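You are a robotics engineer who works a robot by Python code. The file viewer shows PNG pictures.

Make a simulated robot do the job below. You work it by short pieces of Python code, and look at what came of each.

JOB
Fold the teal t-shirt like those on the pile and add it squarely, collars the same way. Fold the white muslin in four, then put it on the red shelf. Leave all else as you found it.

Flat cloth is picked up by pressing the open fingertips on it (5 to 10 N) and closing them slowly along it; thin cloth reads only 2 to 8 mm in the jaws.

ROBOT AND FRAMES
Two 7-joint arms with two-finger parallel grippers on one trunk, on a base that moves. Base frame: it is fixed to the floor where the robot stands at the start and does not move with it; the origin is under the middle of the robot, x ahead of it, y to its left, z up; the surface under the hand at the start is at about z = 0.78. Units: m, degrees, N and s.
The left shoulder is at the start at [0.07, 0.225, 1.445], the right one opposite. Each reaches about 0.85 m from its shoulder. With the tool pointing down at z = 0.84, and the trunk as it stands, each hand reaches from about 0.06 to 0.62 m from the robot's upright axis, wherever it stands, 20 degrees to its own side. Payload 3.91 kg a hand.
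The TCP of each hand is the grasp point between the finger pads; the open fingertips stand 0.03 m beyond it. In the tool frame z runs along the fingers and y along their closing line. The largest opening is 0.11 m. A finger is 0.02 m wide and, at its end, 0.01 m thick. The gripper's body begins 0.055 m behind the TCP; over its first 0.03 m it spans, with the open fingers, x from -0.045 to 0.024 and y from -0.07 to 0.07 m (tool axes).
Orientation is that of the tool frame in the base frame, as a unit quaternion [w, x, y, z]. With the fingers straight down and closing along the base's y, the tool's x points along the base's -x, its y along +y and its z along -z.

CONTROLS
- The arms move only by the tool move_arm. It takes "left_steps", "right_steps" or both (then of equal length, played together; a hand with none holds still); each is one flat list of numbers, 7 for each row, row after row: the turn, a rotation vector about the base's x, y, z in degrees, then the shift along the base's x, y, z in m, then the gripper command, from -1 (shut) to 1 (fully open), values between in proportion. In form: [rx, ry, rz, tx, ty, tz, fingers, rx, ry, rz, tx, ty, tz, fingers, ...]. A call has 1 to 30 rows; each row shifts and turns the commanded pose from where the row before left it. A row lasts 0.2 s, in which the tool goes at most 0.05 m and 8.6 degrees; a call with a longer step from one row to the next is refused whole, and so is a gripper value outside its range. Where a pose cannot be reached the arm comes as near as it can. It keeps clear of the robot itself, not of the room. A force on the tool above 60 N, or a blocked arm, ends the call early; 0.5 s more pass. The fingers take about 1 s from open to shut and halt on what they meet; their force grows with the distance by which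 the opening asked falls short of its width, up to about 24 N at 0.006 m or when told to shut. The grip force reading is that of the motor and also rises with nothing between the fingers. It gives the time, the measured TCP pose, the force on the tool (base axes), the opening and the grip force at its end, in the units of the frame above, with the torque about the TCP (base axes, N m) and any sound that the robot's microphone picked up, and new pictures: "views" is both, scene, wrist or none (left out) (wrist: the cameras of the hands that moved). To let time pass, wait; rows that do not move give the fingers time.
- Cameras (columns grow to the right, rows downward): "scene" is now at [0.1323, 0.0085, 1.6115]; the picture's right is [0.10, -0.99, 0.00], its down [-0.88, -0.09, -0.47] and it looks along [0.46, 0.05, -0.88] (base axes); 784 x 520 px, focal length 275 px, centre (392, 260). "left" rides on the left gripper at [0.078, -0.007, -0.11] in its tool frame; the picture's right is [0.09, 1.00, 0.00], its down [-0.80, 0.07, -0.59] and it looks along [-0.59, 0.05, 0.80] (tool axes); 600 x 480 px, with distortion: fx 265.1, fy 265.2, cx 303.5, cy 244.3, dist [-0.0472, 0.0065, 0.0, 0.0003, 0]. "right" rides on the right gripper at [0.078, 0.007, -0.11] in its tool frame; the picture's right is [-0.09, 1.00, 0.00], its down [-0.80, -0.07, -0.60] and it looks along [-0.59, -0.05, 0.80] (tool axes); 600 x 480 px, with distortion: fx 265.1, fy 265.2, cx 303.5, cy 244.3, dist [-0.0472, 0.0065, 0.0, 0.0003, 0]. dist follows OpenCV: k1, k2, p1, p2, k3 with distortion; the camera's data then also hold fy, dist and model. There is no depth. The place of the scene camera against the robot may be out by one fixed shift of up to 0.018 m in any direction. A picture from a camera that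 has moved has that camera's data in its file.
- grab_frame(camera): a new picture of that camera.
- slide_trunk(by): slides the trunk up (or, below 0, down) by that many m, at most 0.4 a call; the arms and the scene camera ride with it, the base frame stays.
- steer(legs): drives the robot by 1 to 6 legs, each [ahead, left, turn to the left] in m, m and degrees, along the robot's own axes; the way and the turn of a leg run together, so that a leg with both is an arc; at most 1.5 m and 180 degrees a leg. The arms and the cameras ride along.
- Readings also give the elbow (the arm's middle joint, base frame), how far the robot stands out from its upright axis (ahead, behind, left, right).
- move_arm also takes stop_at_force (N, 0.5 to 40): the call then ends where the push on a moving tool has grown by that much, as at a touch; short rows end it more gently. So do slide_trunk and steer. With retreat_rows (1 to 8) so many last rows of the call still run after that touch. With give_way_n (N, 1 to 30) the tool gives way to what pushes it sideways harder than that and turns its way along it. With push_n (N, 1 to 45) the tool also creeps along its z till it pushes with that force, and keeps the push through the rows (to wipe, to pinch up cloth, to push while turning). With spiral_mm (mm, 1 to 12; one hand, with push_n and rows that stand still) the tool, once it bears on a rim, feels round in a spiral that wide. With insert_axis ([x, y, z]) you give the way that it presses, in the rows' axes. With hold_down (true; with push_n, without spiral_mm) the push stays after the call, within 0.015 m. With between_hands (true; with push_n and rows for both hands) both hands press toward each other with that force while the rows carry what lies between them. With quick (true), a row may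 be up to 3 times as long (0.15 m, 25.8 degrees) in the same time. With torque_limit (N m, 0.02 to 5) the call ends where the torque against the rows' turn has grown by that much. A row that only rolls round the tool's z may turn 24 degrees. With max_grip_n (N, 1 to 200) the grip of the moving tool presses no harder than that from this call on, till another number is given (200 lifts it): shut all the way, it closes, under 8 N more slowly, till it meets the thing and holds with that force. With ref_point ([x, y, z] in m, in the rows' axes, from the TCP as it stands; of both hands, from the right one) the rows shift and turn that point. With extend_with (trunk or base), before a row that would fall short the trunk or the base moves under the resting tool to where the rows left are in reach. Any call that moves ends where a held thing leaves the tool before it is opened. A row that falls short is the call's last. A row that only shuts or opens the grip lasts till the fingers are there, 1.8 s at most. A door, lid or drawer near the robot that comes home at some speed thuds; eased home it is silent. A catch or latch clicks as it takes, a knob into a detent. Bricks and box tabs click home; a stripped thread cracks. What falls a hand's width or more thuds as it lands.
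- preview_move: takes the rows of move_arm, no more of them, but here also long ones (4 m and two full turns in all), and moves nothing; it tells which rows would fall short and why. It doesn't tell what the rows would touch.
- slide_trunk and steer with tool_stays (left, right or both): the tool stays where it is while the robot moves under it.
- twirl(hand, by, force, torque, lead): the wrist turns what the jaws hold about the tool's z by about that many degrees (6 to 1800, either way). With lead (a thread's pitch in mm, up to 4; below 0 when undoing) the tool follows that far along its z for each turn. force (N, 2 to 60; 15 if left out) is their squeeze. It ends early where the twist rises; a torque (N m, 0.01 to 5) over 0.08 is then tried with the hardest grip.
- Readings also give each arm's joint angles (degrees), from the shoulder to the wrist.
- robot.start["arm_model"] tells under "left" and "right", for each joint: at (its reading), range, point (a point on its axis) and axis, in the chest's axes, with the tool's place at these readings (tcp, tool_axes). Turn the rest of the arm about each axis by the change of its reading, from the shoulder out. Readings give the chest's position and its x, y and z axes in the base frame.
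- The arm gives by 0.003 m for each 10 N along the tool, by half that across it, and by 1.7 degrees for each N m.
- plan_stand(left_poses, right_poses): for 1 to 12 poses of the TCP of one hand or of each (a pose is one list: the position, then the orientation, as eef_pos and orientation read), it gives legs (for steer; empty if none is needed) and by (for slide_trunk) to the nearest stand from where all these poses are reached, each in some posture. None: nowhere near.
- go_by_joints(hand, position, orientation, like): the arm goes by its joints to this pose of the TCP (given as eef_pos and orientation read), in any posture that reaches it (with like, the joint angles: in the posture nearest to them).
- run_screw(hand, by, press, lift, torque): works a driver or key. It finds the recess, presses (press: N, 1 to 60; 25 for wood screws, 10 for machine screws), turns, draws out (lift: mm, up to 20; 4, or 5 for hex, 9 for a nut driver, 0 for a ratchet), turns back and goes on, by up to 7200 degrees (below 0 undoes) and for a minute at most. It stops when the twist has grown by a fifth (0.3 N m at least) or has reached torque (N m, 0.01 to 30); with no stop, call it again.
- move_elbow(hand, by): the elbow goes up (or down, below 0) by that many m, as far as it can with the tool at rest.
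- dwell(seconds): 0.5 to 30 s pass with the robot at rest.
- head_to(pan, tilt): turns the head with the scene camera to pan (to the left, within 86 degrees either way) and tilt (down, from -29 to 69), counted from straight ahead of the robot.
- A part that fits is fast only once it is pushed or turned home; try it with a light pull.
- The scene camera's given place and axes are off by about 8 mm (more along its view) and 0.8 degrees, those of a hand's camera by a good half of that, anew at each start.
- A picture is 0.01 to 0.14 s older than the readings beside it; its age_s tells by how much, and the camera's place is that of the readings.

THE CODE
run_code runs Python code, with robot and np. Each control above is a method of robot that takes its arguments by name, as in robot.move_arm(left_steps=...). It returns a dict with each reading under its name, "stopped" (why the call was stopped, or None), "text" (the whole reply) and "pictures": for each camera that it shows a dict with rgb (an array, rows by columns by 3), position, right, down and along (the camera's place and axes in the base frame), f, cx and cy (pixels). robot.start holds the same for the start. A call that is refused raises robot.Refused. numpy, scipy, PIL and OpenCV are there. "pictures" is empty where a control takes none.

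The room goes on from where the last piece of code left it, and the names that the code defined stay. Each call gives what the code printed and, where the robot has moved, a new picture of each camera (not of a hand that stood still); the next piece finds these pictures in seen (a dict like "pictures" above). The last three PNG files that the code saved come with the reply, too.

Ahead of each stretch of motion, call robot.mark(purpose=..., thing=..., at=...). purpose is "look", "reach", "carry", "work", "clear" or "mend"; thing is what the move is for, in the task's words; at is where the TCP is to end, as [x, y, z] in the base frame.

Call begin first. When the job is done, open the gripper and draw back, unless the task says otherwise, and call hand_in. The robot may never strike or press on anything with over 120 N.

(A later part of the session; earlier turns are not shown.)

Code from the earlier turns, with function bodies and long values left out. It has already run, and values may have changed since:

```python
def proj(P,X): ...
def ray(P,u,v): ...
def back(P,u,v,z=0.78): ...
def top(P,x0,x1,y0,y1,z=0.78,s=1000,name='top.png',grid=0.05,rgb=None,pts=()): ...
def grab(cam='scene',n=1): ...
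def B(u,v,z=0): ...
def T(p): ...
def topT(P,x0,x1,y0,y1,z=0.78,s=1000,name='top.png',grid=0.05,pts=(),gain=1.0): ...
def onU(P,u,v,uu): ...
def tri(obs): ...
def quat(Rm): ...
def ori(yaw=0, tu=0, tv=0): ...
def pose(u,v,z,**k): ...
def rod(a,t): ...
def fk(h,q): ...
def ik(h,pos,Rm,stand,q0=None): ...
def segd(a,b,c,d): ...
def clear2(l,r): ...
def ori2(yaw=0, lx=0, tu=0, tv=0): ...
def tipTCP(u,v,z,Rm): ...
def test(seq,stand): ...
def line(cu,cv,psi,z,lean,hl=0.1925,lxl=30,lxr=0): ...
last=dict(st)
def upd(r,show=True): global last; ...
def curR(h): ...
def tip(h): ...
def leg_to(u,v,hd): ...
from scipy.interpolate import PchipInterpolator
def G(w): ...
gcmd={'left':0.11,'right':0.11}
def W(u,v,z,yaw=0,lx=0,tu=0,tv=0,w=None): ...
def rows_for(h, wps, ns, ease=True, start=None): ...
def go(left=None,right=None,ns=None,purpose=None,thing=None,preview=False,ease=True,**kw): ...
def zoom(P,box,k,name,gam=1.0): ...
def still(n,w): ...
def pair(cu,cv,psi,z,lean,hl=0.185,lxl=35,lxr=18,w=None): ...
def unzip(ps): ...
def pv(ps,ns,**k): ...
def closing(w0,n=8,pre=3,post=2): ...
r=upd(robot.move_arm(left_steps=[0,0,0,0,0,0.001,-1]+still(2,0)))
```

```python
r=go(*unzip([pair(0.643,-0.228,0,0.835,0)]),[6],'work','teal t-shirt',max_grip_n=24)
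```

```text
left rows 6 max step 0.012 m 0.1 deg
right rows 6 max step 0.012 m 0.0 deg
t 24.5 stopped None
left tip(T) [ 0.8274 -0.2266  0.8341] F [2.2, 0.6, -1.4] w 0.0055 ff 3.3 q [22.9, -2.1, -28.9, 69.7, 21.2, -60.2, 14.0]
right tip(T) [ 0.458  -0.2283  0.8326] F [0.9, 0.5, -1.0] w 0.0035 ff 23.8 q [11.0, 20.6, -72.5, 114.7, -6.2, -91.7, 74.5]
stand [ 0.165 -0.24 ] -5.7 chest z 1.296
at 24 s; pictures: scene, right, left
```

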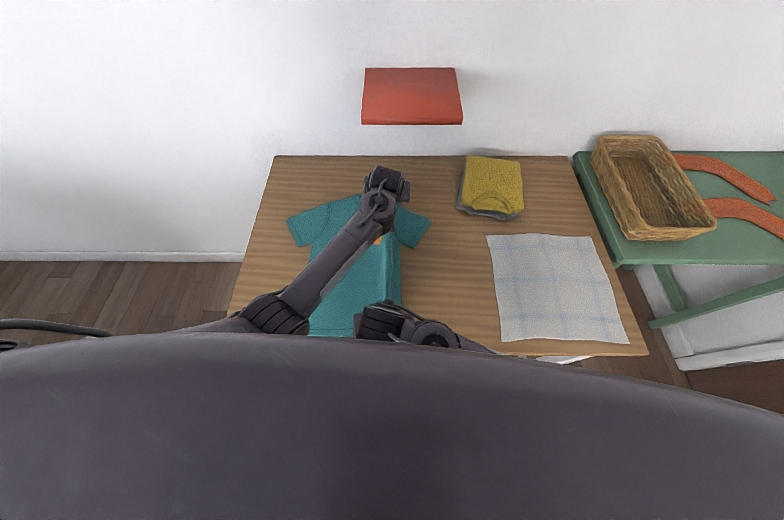

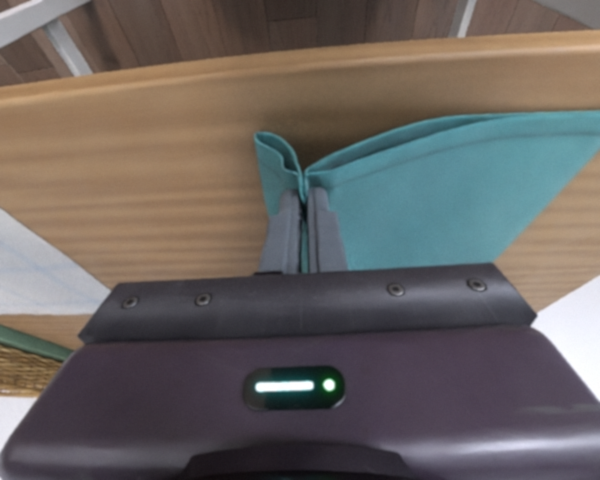

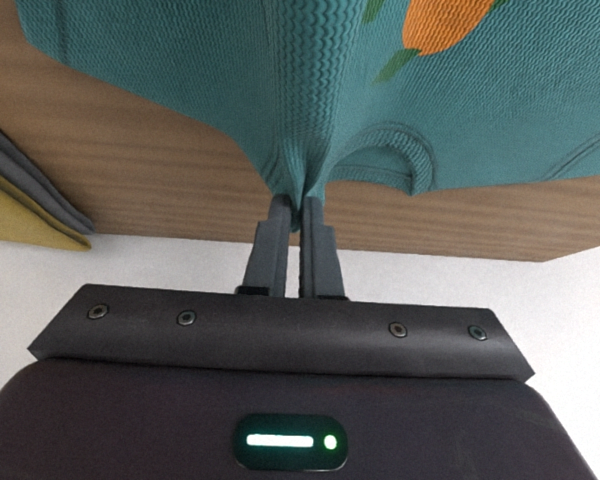

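```python
t0=tip('left')
go(left=[W(t0[0]-0.003,t0[1],0.793,0,35)],ns=[4],purpose='mend',thing='teal t-shirt')
r=upd(robot.move_arm(left_steps=[0,0,0,0,0,0,G(0.009),0,0,0,0,0,0,-1,0,0,0,0,0,0,-1],max_grip_n=24))
zoom(grab('left',2),(100,50,500,300),3,'a.png',0.7)
```

```text
left rows 4 max step 0.014 m 0.2 deg
t 25.7 stopped None
left tip(T) [ 0.8244 -0.2268  0.7933] F [2.7, -0.9, 1.3] w 0.0055 ff 3.2 q [22.3, -3.5, -28.1, 63.0, 19.9, -53.3, 15.7]
right tip(T) [ 0.4578 -0.2284  0.8324] F [1.1, 0.7, -1.0] w 0.0035 ff 23.9 q [11.0, 20.6, -72.5, 114.7, -6.2, -91.6, 74.5]
stand [ 0.165 -0.24 ] -5.6 chest z 1.296
t 26.9 stopped None
left tip(T) [ 0.8242 -0.2273  0.7931] F [2.1, -0.3, 2.5] w 0.0043 ff 24.5 q [22.4, -3.5, -28.1, 62.9, 19.9, -53.3, 15.7]
right tip(T) [ 0.4578 -0.2284  0.8323] F [1.2, 0.7, -1.0] w 0.0035 ff 24.7 q [11.0, 20.6, -72.5, 114.6, -6.2, -91.6, 74.5]
stand [ 0.165 -0.24 ] -5.6 chest z 1.296
at 27 s; pictures: scene, left, a.png
```

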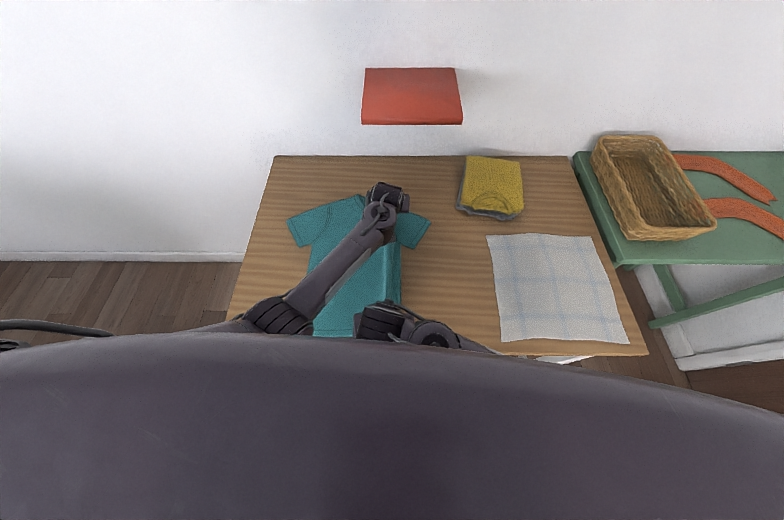

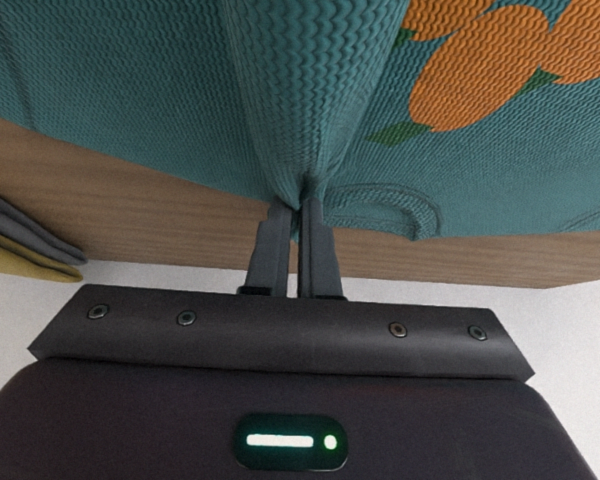

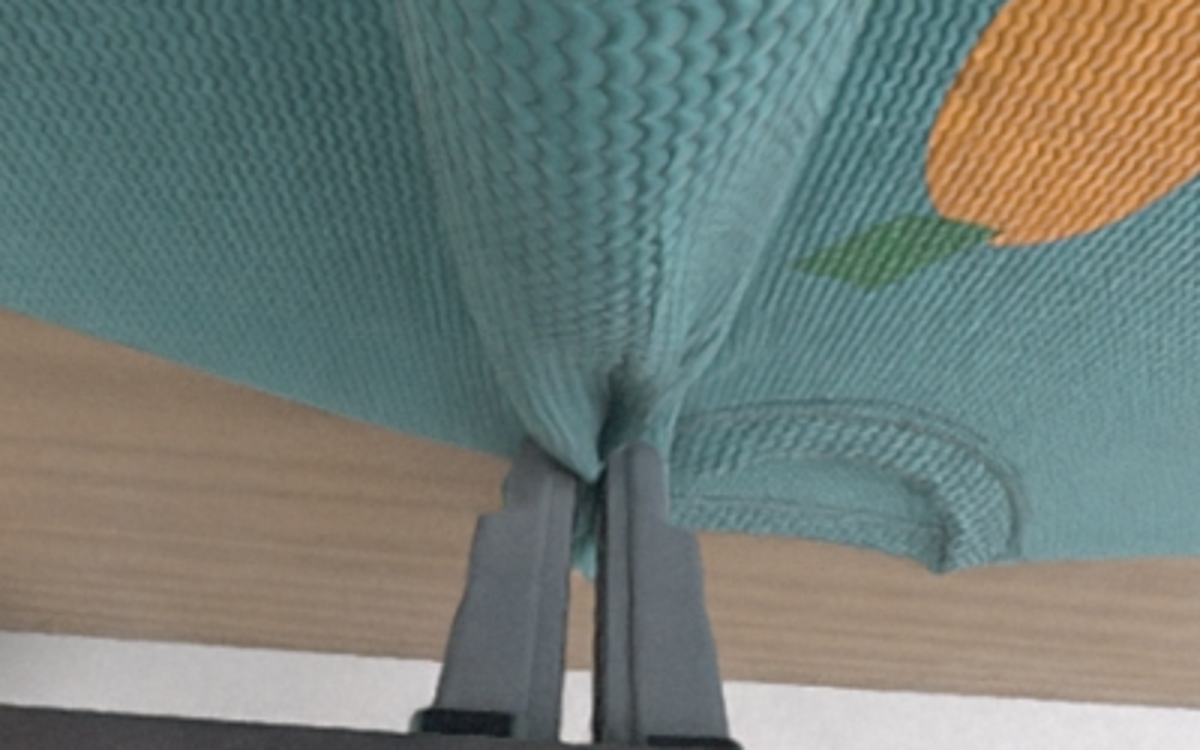

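```python
go(left=[W(0.827,-0.228,0.837,0,35)],ns=[4],purpose='work',thing='teal t-shirt')
robot.mark(purpose='work',thing='teal t-shirt',at=[float(x) for x in np.array(last['right_eef_pos'])+[0,0,0.145]])
r=upd(robot.slide_trunk(by=0.145))
lift=[pair(0.685,-0.18,25,1.01,10),pair(0.735,-0.155,48,1.06,20),pair(0.79,-0.148,72,1.11,28),pair(0.82,-0.15,90,1.135,35)]
pv(lift,[7,7,7,7])
```

```text
left rows 4 max step 0.015 m 0.1 deg
t 28.3 stopped None
left tip(T) [ 0.8268 -0.2276  0.8364] F [1.4, -0.6, -0.1] w 0.0043 ff 24.3 q [22.6, -2.2, -29.2, 70.2, 22.0, -60.0, 13.8]
right tip(T) [ 0.4578 -0.2284  0.8323] F [1.0, 0.6, -1.1] w 0.0035 ff 23.6 q [11.0, 20.6, -72.5, 114.7, -6.2, -91.6, 74.5]
stand [ 0.165 -0.24 ] -5.7 chest z 1.296
t 30.6 stopped None
left tip(T) [ 0.8275 -0.2277  0.9806] F [1.0, -0.9, -0.3] w 0.0043 ff 23.8 q [22.7, -2.0, -29.3, 70.1, 21.7, -59.9, 14.3]
right tip(T) [ 0.4581 -0.2287  0.9768] F [0.0, 1.2, -1.2] w 0.0035 ff 24.3 q [10.8, 20.6, -72.1, 114.6, -8.0, -91.5, 75.8]
stand [ 0.165 -0.24 ] -5.7 chest z 1.4412
every row is in reach
at 31 s; pictures: scene, right, left
```

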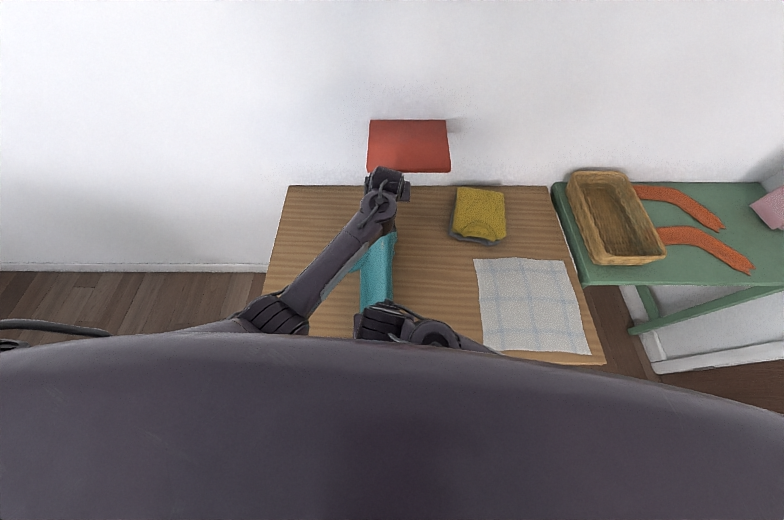

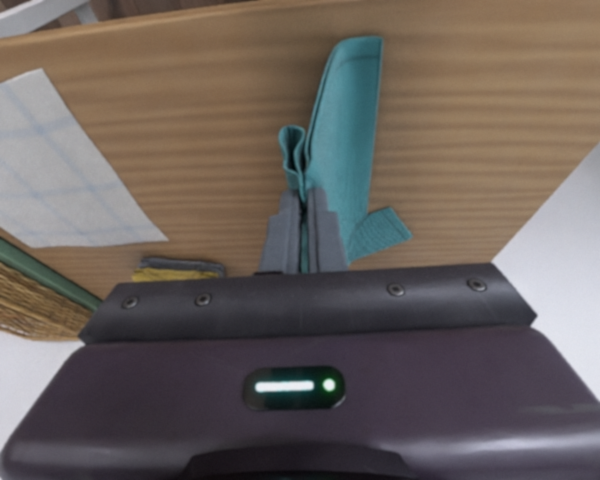

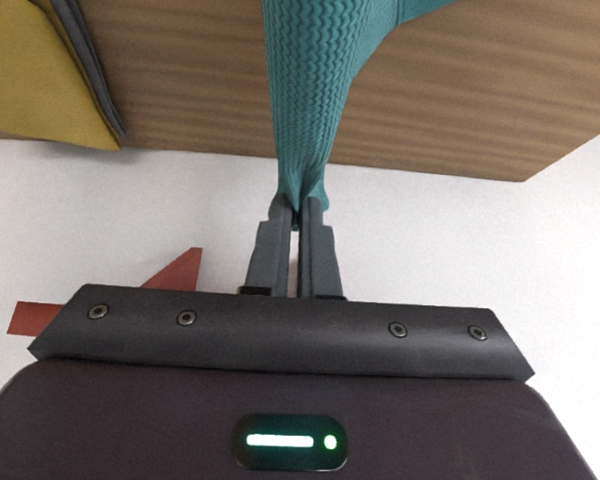

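```python
def dense(keys,ns,fn,ease=True):
    t=np.r_[0,np.cumsum(ns)].astype(float); N=int(t[-1]); sp=np.ones(N)
    if ease: sp[0]=sp[-1]=0.35; sp[1]=sp[-2]=0.7
    tt=np.cumsum(sp)*N/sp.sum(); tt[-1]=N
    K=PchipInterpolator(t,np.array(keys,float))(tt)
    return [fn(*k) for k in K]
keys=[(0.643,-0.228,0,0.977,0),(0.672,-0.18,25,1.015,12),(0.73,-0.155,48,1.065,21),(0.785,-0.15,72,1.115,29),(0.82,-0.15,90,1.14,35)]
ps=dense(keys,[8,7,7,8],pair)
if pv(ps,[1]*30,ease=False):
    go(*unzip(ps),[1]*30,'work','teal t-shirt',ease=False)
    S=grab('scene',3); zoom(S,(270,100,520,330),5,'a.png',0.8)
```

```text
every row is in reach
left rows 30 max step 0.017 m 4.1 deg
right rows 30 max step 0.022 m 4.1 deg
t 38.9 stopped None
left tip(T) [0.8186 0.035  1.1443] F [0.2, -0.4, -0.9] w 0.004 ff 23.8 q [42.7, 37.1, -57.6, 90.2, 46.7, -98.7, 99.9]
right tip(T) [ 0.8198 -0.3345  1.1397] F [0.0, 0.2, -2.5] w 0.0035 ff 24.1 q [46.6, 18.1, -34.5, 80.1, -64.5, -45.0, 0.8]
stand [ 0.165 -0.24 ] -5.7 chest z 1.4414
at 39 s; pictures: scene, right, left, a.png
```

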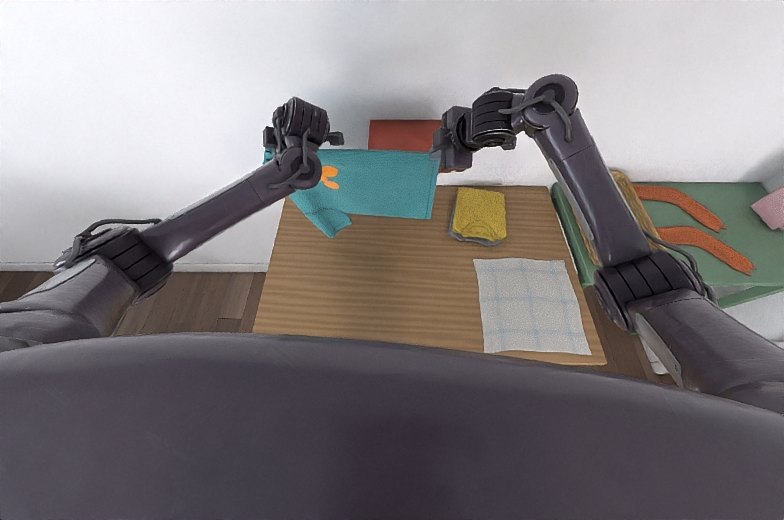

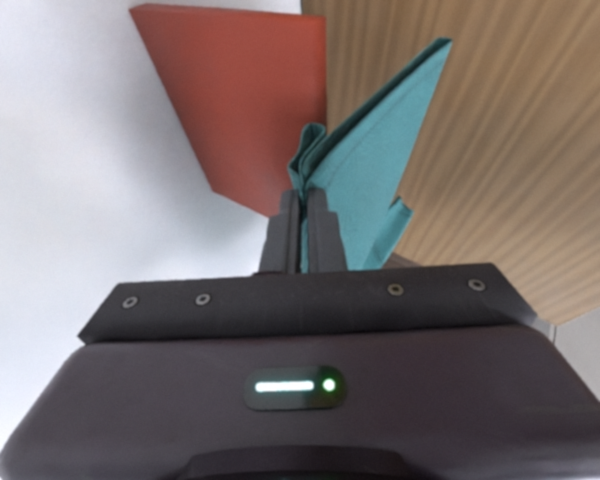

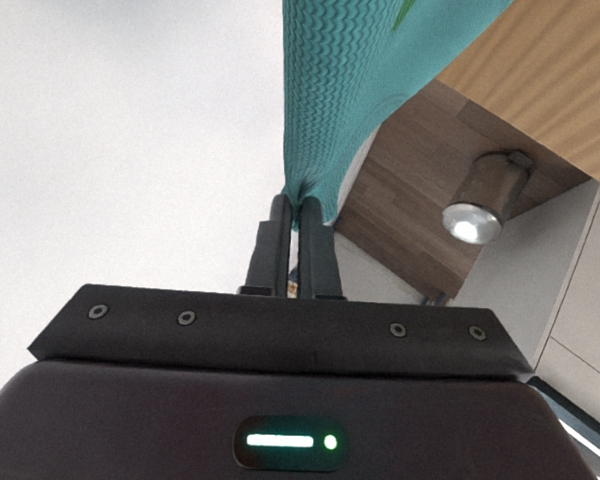

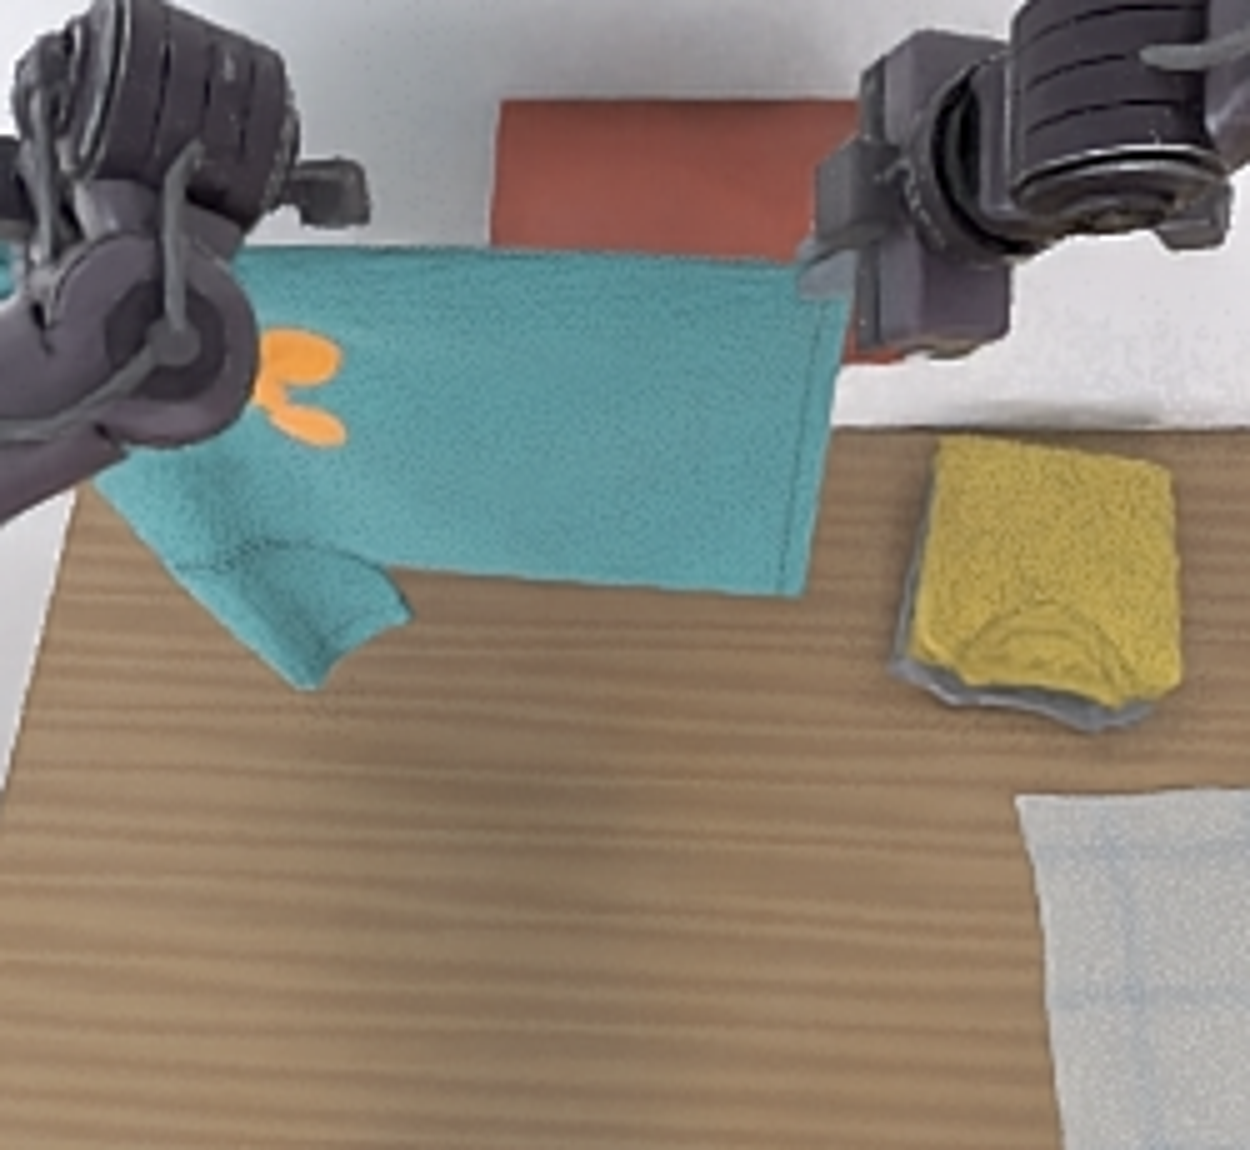

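```python
print('sleeve tip',onU(S,332,237.5,0.81).round(3),'hem corner',onU(S,430.5,219,0.82).round(3),T(tri([(S,430.5,219),(seen['right'],452,39)])).round(3))
keys=[(0.82,-0.15,90,1.14,35),(0.812,-0.15,90,1.105,35),(0.72,-0.15,90,1.015,35),(0.60,-0.15,90,0.905,33),(0.505,-0.15,90,0.822,31),(0.47,-0.15,90,0.80,30)]
ps=dense(keys,[3,7,9,7,4],pair)
if pv(ps,[1]*30,ease=False):
    go(*unzip(ps),[1]*30,'work','teal t-shirt',ease=False)
    S=grab('scene',3); topT(S,0.38,0.95,-0.5,0.2,z=0.787,s=1800)
```

```text
sleeve tip [ 0.81  -0.034  0.802] hem corner [ 0.82  -0.364  0.898] [ 0.802 -0.36   0.922]
every row is in reach
left rows 30 max step 0.022 m 0.3 deg
right rows 30 max step 0.022 m 0.4 deg
t 45.7 stopped None
left tip(T) [0.4696 0.0348 0.803 ] F [0.8, -0.6, -0.1] w 0.004 ff 24.0 q [12.5, 35.8, -98.2, 80.7, 65.1, -78.0, 138.6]
right tip(T) [ 0.4694 -0.3351  0.8002] F [1.7, 0.3, -1.8] w 0.0035 ff 23.6 q [-2.3, 38.1, -67.1, 92.3, 9.4, -26.5, -32.0]
stand [ 0.165 -0.24 ] -5.7 chest z 1.4403
at 46 s; pictures: scene, right, left, top.png
```

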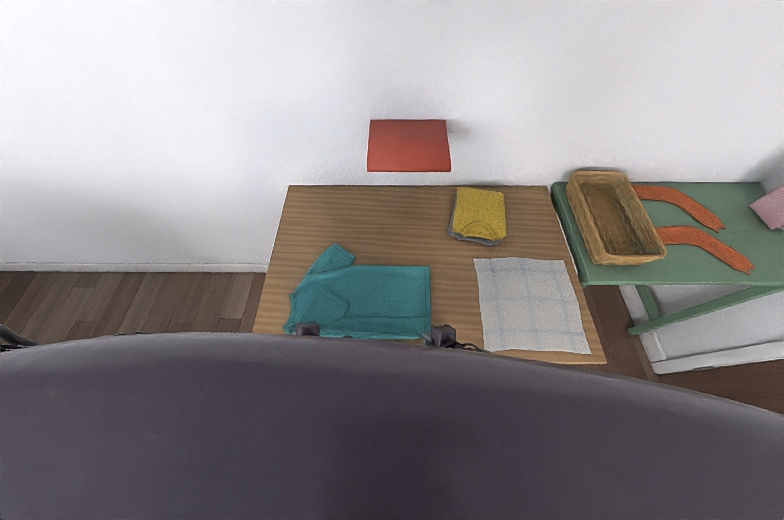

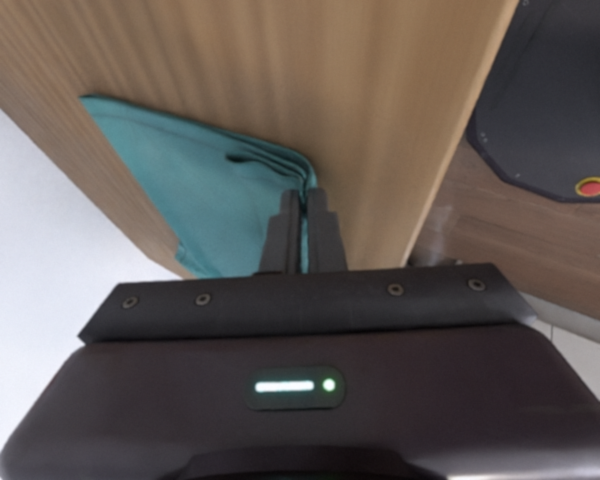

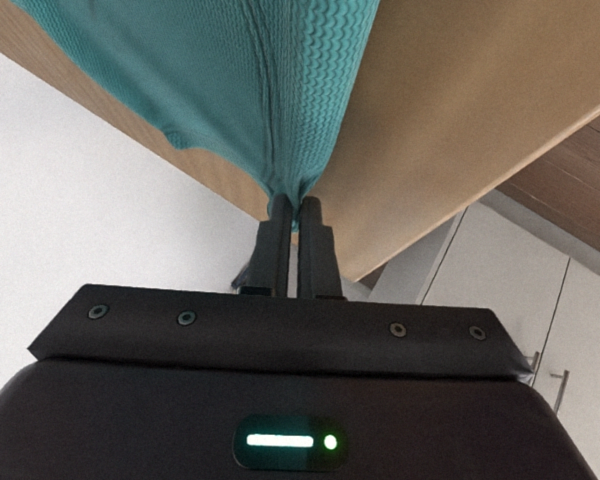

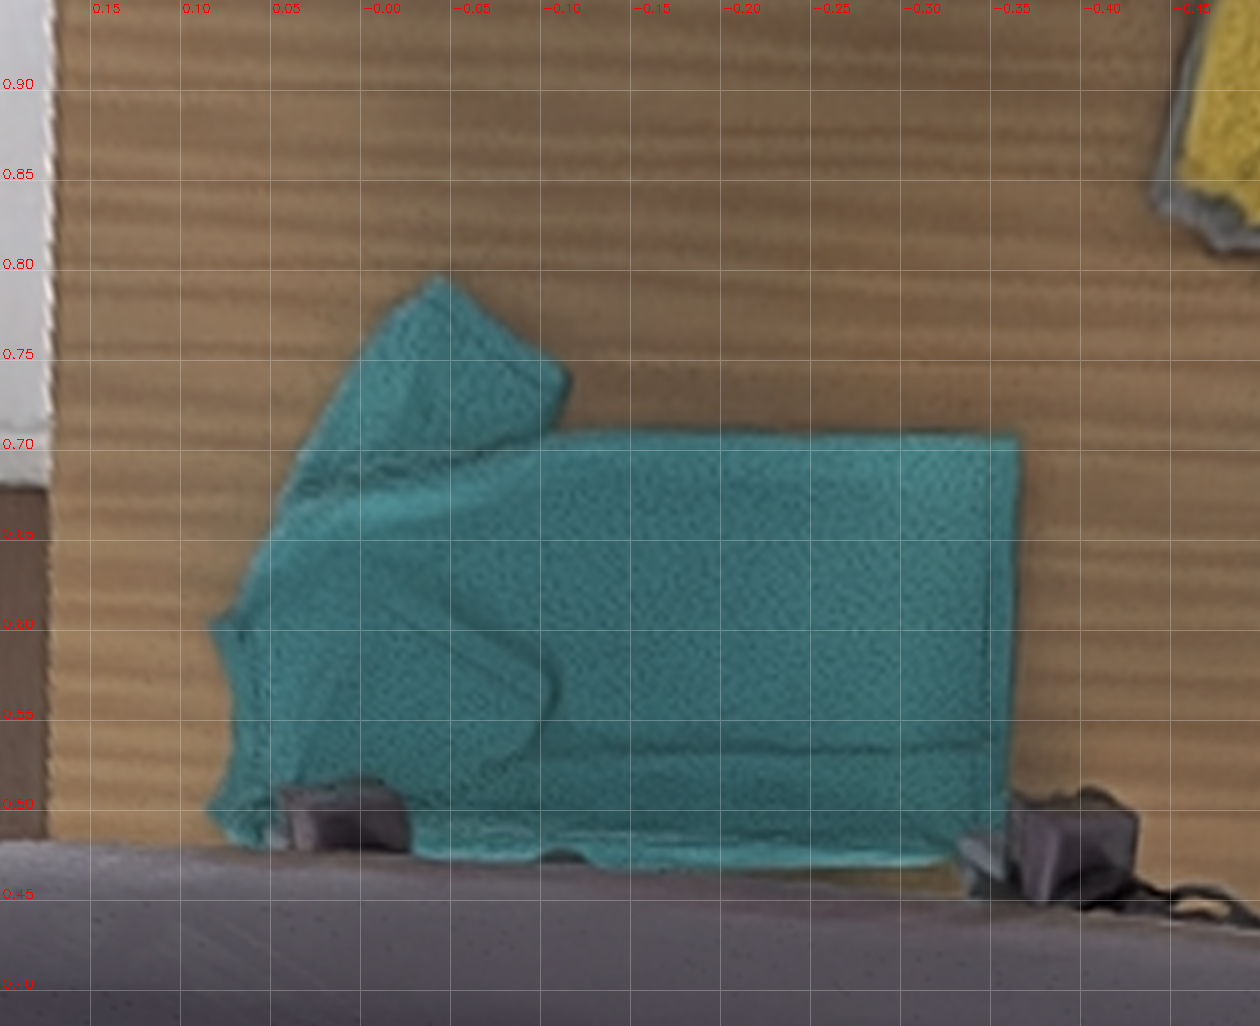

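```python
rel=[pair(0.462,-0.15,90,0.805,30,w=0.028),pair(0.445,-0.15,90,0.84,28,w=0.034)]
l,r_=unzip(rel)
l+=[W(0.54,0.01,0.925,90,22,0,-14),W(0.752,-0.05,0.945,90,5)]; r_+=[W(0.51,-0.338,0.925,90,12,0,-14),W(0.682,-0.343,0.945,90,5)]
r=go(l,r_,[5,3,5,8],preview=True)
if 'every row' in r['text']:
    go(l[:2],r_[:2],[5,3],'clear','teal t-shirt')
    go(l[2:],r_[2:],[5,8],'reach','teal t-shirt')
    L5=grab('left',2); R5=grab('right',2)
    topT(L5,0.40,0.9,-0.2,0.2,z=0.785,s=2000,name='l.png'); topT(R5,0.40,0.9,-0.45,0.1,z=0.785,s=2000,name='r.png');
```

```text
left rows 21 max step 0.034 m 4.1 deg
right rows 21 max step 0.029 m 3.3 deg
every row is in reach
left rows 8 max step 0.016 m 0.8 deg
right rows 8 max step 0.017 m 0.8 deg
t 48.4 stopped None
left tip(T) [0.4463 0.0352 0.8431] F [-0.3, -0.9, -1.7] w 0.0325 ff 0.1 q [26.2, 38.7, -118.9, 92.0, 73.5, -90.5, 140.2]
right tip(T) [ 0.4448 -0.3347  0.8402] F [-0.8, -0.2, -0.8] w 0.0343 ff 0.0 q [-4.8, 43.8, -66.2, 103.7, 7.7, -33.3, -30.1]
stand [ 0.165 -0.24 ] -5.7 chest z 1.4413
left rows 13 max step 0.034 m 4.2 deg
right rows 13 max step 0.028 m 3.3 deg
t 52.2 stopped None
left tip(T) [ 0.7521 -0.0496  0.9441] F [-0.1, -0.4, -1.1] w 0.0325 ff 0.0 q [24.0, 2.7, -9.2, 67.8, 27.1, -92.4, 75.9]
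right tip(T) [ 0.6829 -0.3434  0.9448] F [-0.4, -0.4, -0.1] w 0.0343 ff 0.0 q [48.7, 11.1, -53.7, 56.3, -80.7, -42.3, 21.3]
stand [ 0.165 -0.24 ] -5.7 chest z 1.441
at 52 s; pictures: scene, right, left, l.png, r.png
```

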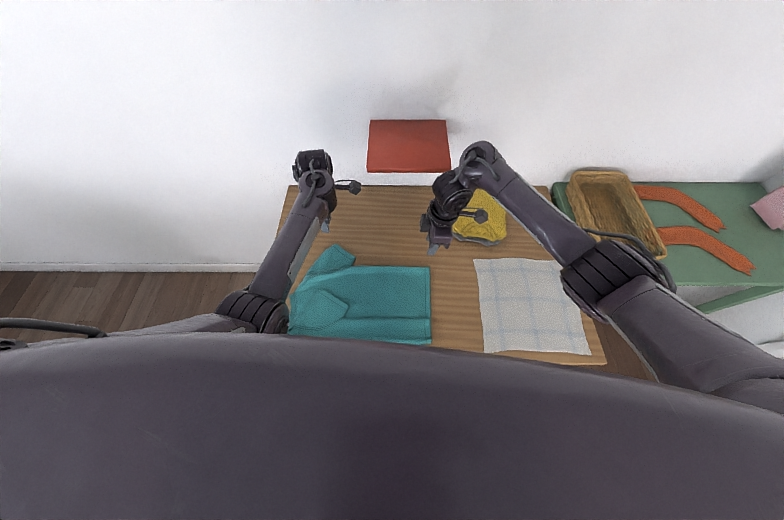

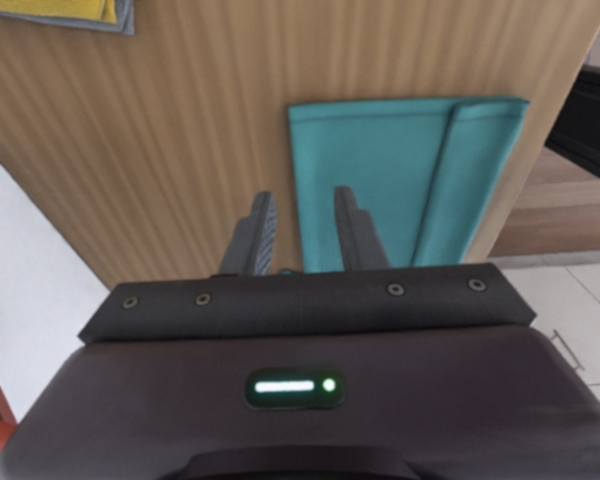

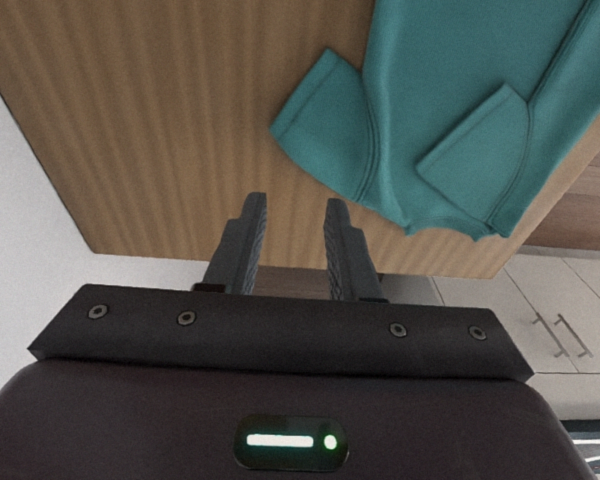

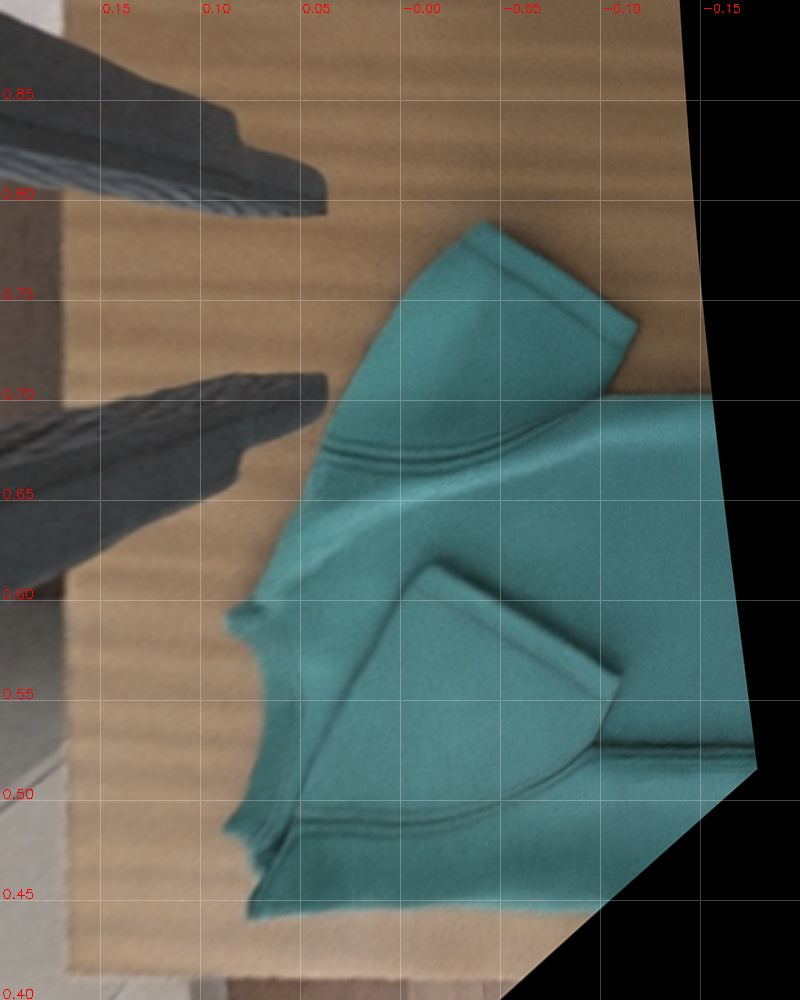

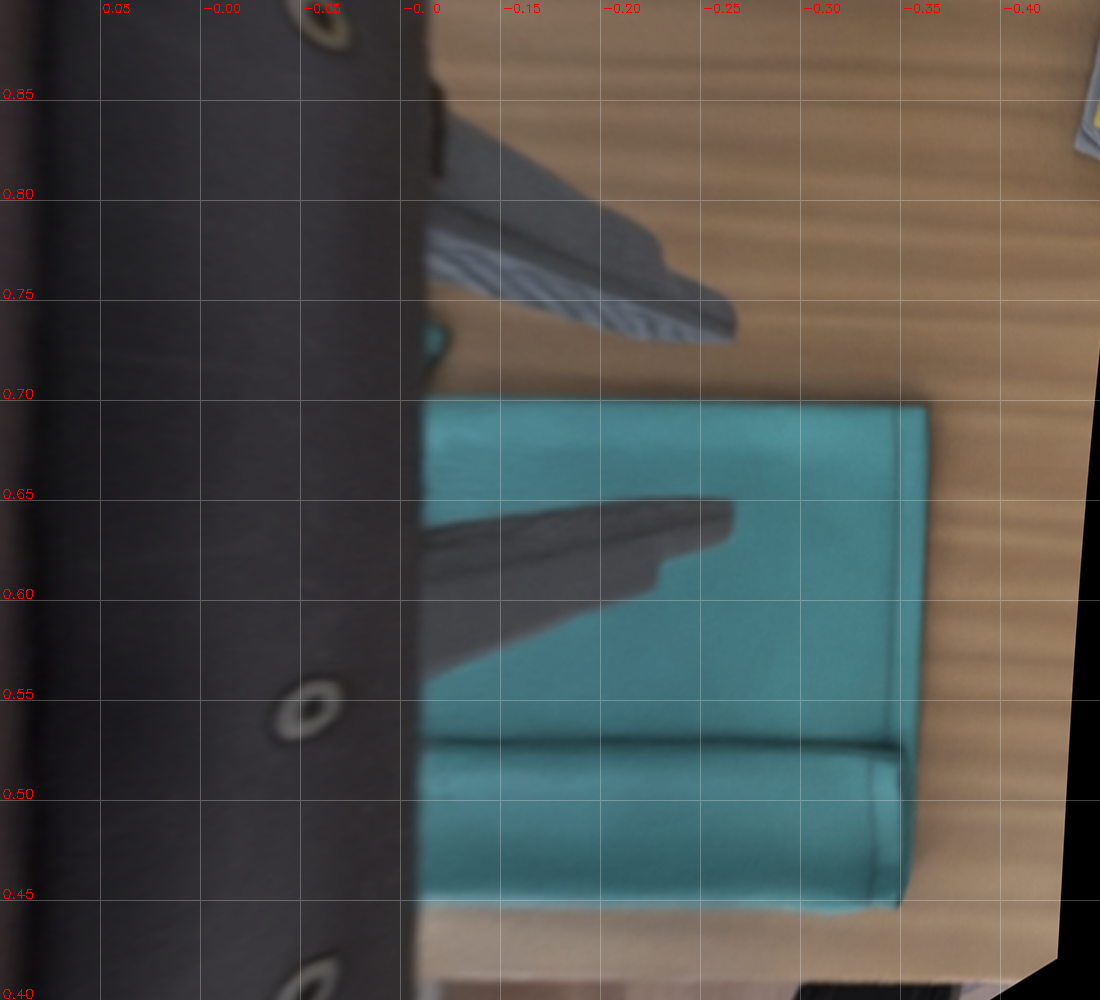

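```python
robot.mark(purpose='reach',thing='teal t-shirt',at=[float(x) for x in B(0.68,-0.343,0.82)])
upd(robot.slide_trunk(by=-0.125))
l=[W(0.752,-0.058,0.792,90,5)]; r_=[W(0.680,-0.343,0.792,90,5)]
r=go(l,r_,[4],preview=True)
def arcB(a,w=None,p0=(0.738,0.664),p1=(0.518,0.598)):
    c,s=np.cos(np.radians(a)),np.sin(np.radians(a)); f=a/180; o=[]
    for k,(v,z1,hh) in enumerate(((-0.058,0.803,0.095),(-0.343,0.797,0.036))):
        o.append(W((p0[k]+p1[k])/2+(p0[k]-p1[k])/2*c,v,0.784+(z1-0.784)*f+hh*s,90,5,0,-35*f,w))
    return o
pv([(l[0],r_[0])]+[arcB(a) for a in range(15,181,15)],[2]+[2]*12,ease=False)
if 'every row' in r['text']:
    go(l,r_,[4],'reach','teal t-shirt')
    zoom(grab('left',2),(100,50,500,300),3,'a.png',0.7); zoom(grab('right',2),(100,50,500,300),3,'b.png',0.7)
```

```text
t 54.3 stopped None
left tip(T) [ 0.7522 -0.0494  0.8196] F [0.4, -1.0, -0.1] w 0.0325 ff 0.1 q [24.0, 2.8, -8.9, 67.9, 25.5, -92.4, 77.3]
right tip(T) [ 0.6822 -0.3432  0.8204] F [-0.8, 1.5, -1.4] w 0.0343 ff 0.1 q [48.7, 11.1, -53.7, 56.4, -80.7, -42.3, 21.4]
stand [ 0.165 -0.24 ] -5.7 chest z 1.3161
left rows 4 max step 0.010 m 0.1 deg
right rows 4 max step 0.010 m 0.0 deg
every row is in reach
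every row is in reach
left rows 4 max step 0.010 m 0.1 deg
right rows 4 max step 0.010 m 0.0 deg
t 56.3 stopped None
left tip(T) [ 0.7509 -0.0579  0.7921] F [0.8, 1.2, 1.2] w 0.0325 ff 0.1 q [24.2, 0.9, -8.1, 63.0, 24.9, -87.7, 77.3]
right tip(T) [ 0.6804 -0.3428  0.7917] F [-0.2, 0.5, -1.6] w 0.0343 ff 0.1 q [47.4, 10.4, -55.6, 52.9, -75.0, -41.5, 16.6]
stand [ 0.165 -0.24 ] -5.7 chest z 1.3161
at 56 s; pictures: scene, right, left, a.png, b.png
```

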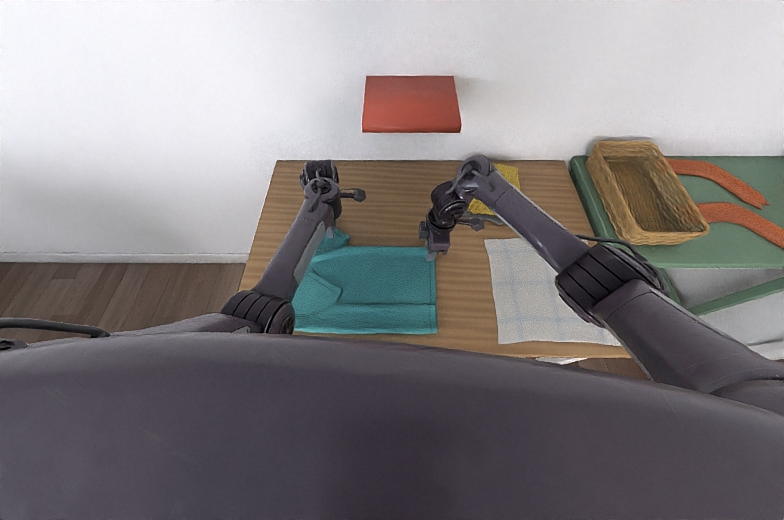

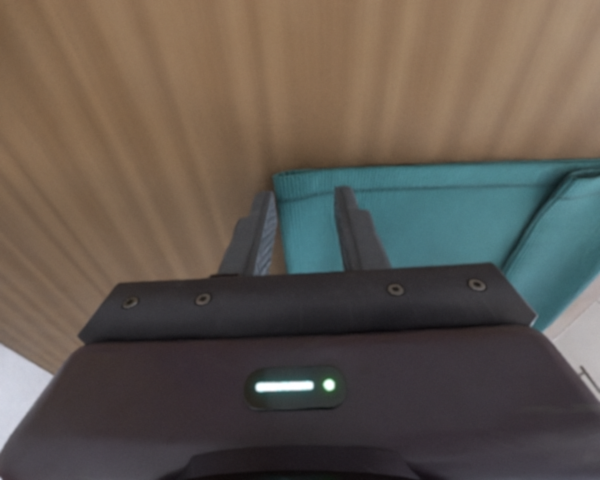

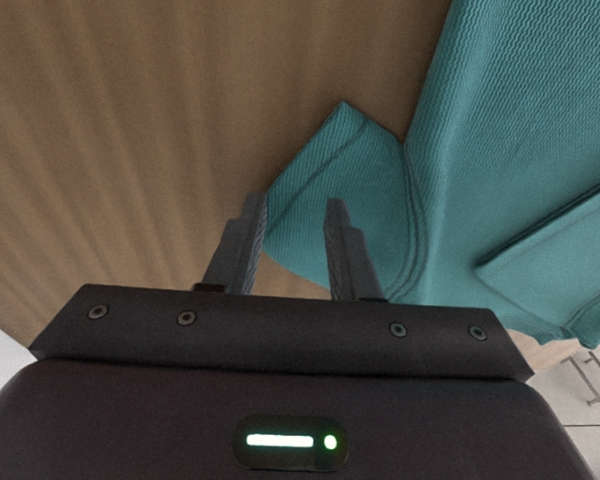

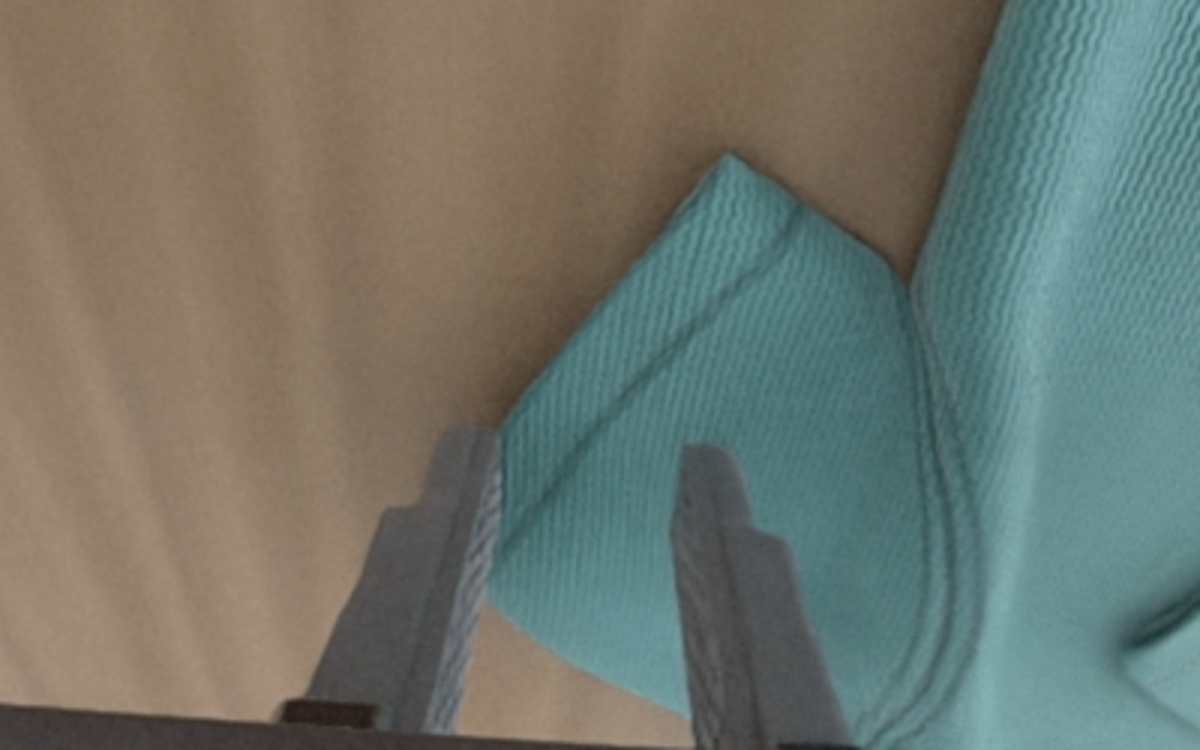

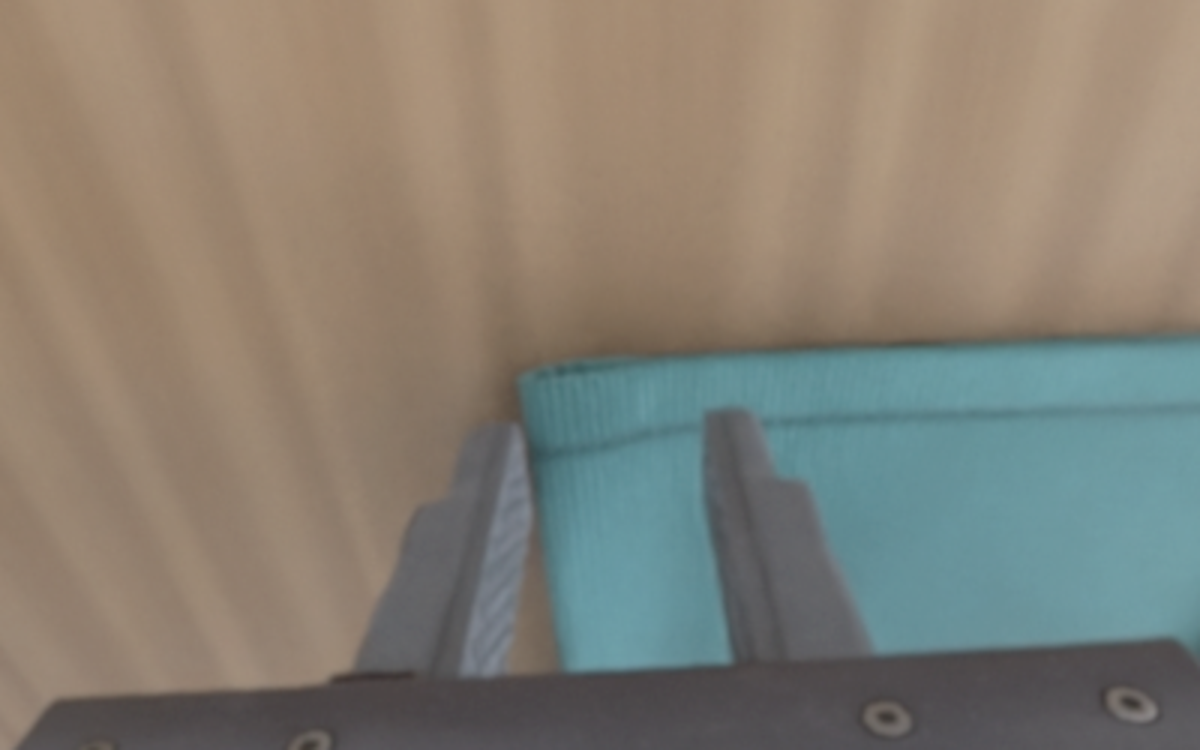

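```python
def pinch_rows(w0,dirv=(0,0),first=(0,0,-0.005),n=4,pre=4):
    rows=[0,0,0,*B(*first),G(w0)]+still(pre,w0)
    ws=np.linspace(w0,0.013,n+1); d=np.array(dirv,float)
    for a,b in zip(ws[:-1],ws[1:]): rows+=[0,0,0,*B(*(d*(a-b)/2)),G(b)]
    rows+=[0,0,0,*B(*(d*0.0045)),-1]+still(2,0)
    return [float(x) for x in rows]
robot.mark(purpose='work',thing='teal t-shirt',at=[float(x) for x in B(0.665,-0.343,0.812)])
r=upd(robot.move_arm(left_steps=pinch_rows(0.034,(-1,0),(-0.002,0,-0.006)),right_steps=pinch_rows(0.034,(-1,0),(0,0,-0.006)),push_n=7,insert_axis=[0,0,-1],max_grip_n=24)); gcmd.update(left=0,right=0)
zoom(grab('left',2),(100,50,500,300),3,'a.png',0.7); zoom(grab('right',2),(100,50,500,300),3,'b.png',0.7)
```

```text
t 58.9 stopped None
left tip(T) [ 0.736  -0.0583  0.783 ] F [3.4, 1.7, 6.4] w 0.0037 ff 3.5 q [20.9, 0.8, -8.0, 65.9, 25.6, -86.8, 76.8]
right tip(T) [ 0.6669 -0.3422  0.7831] F [2.0, -0.4, 6.5] w 0.004 ff 24.6 q [45.1, 12.0, -56.0, 56.2, -73.9, -41.7, 16.8]
stand [ 0.165 -0.24 ] -5.7 chest z 1.3161
at 59 s; pictures: scene, right, left, a.png, b.png
```

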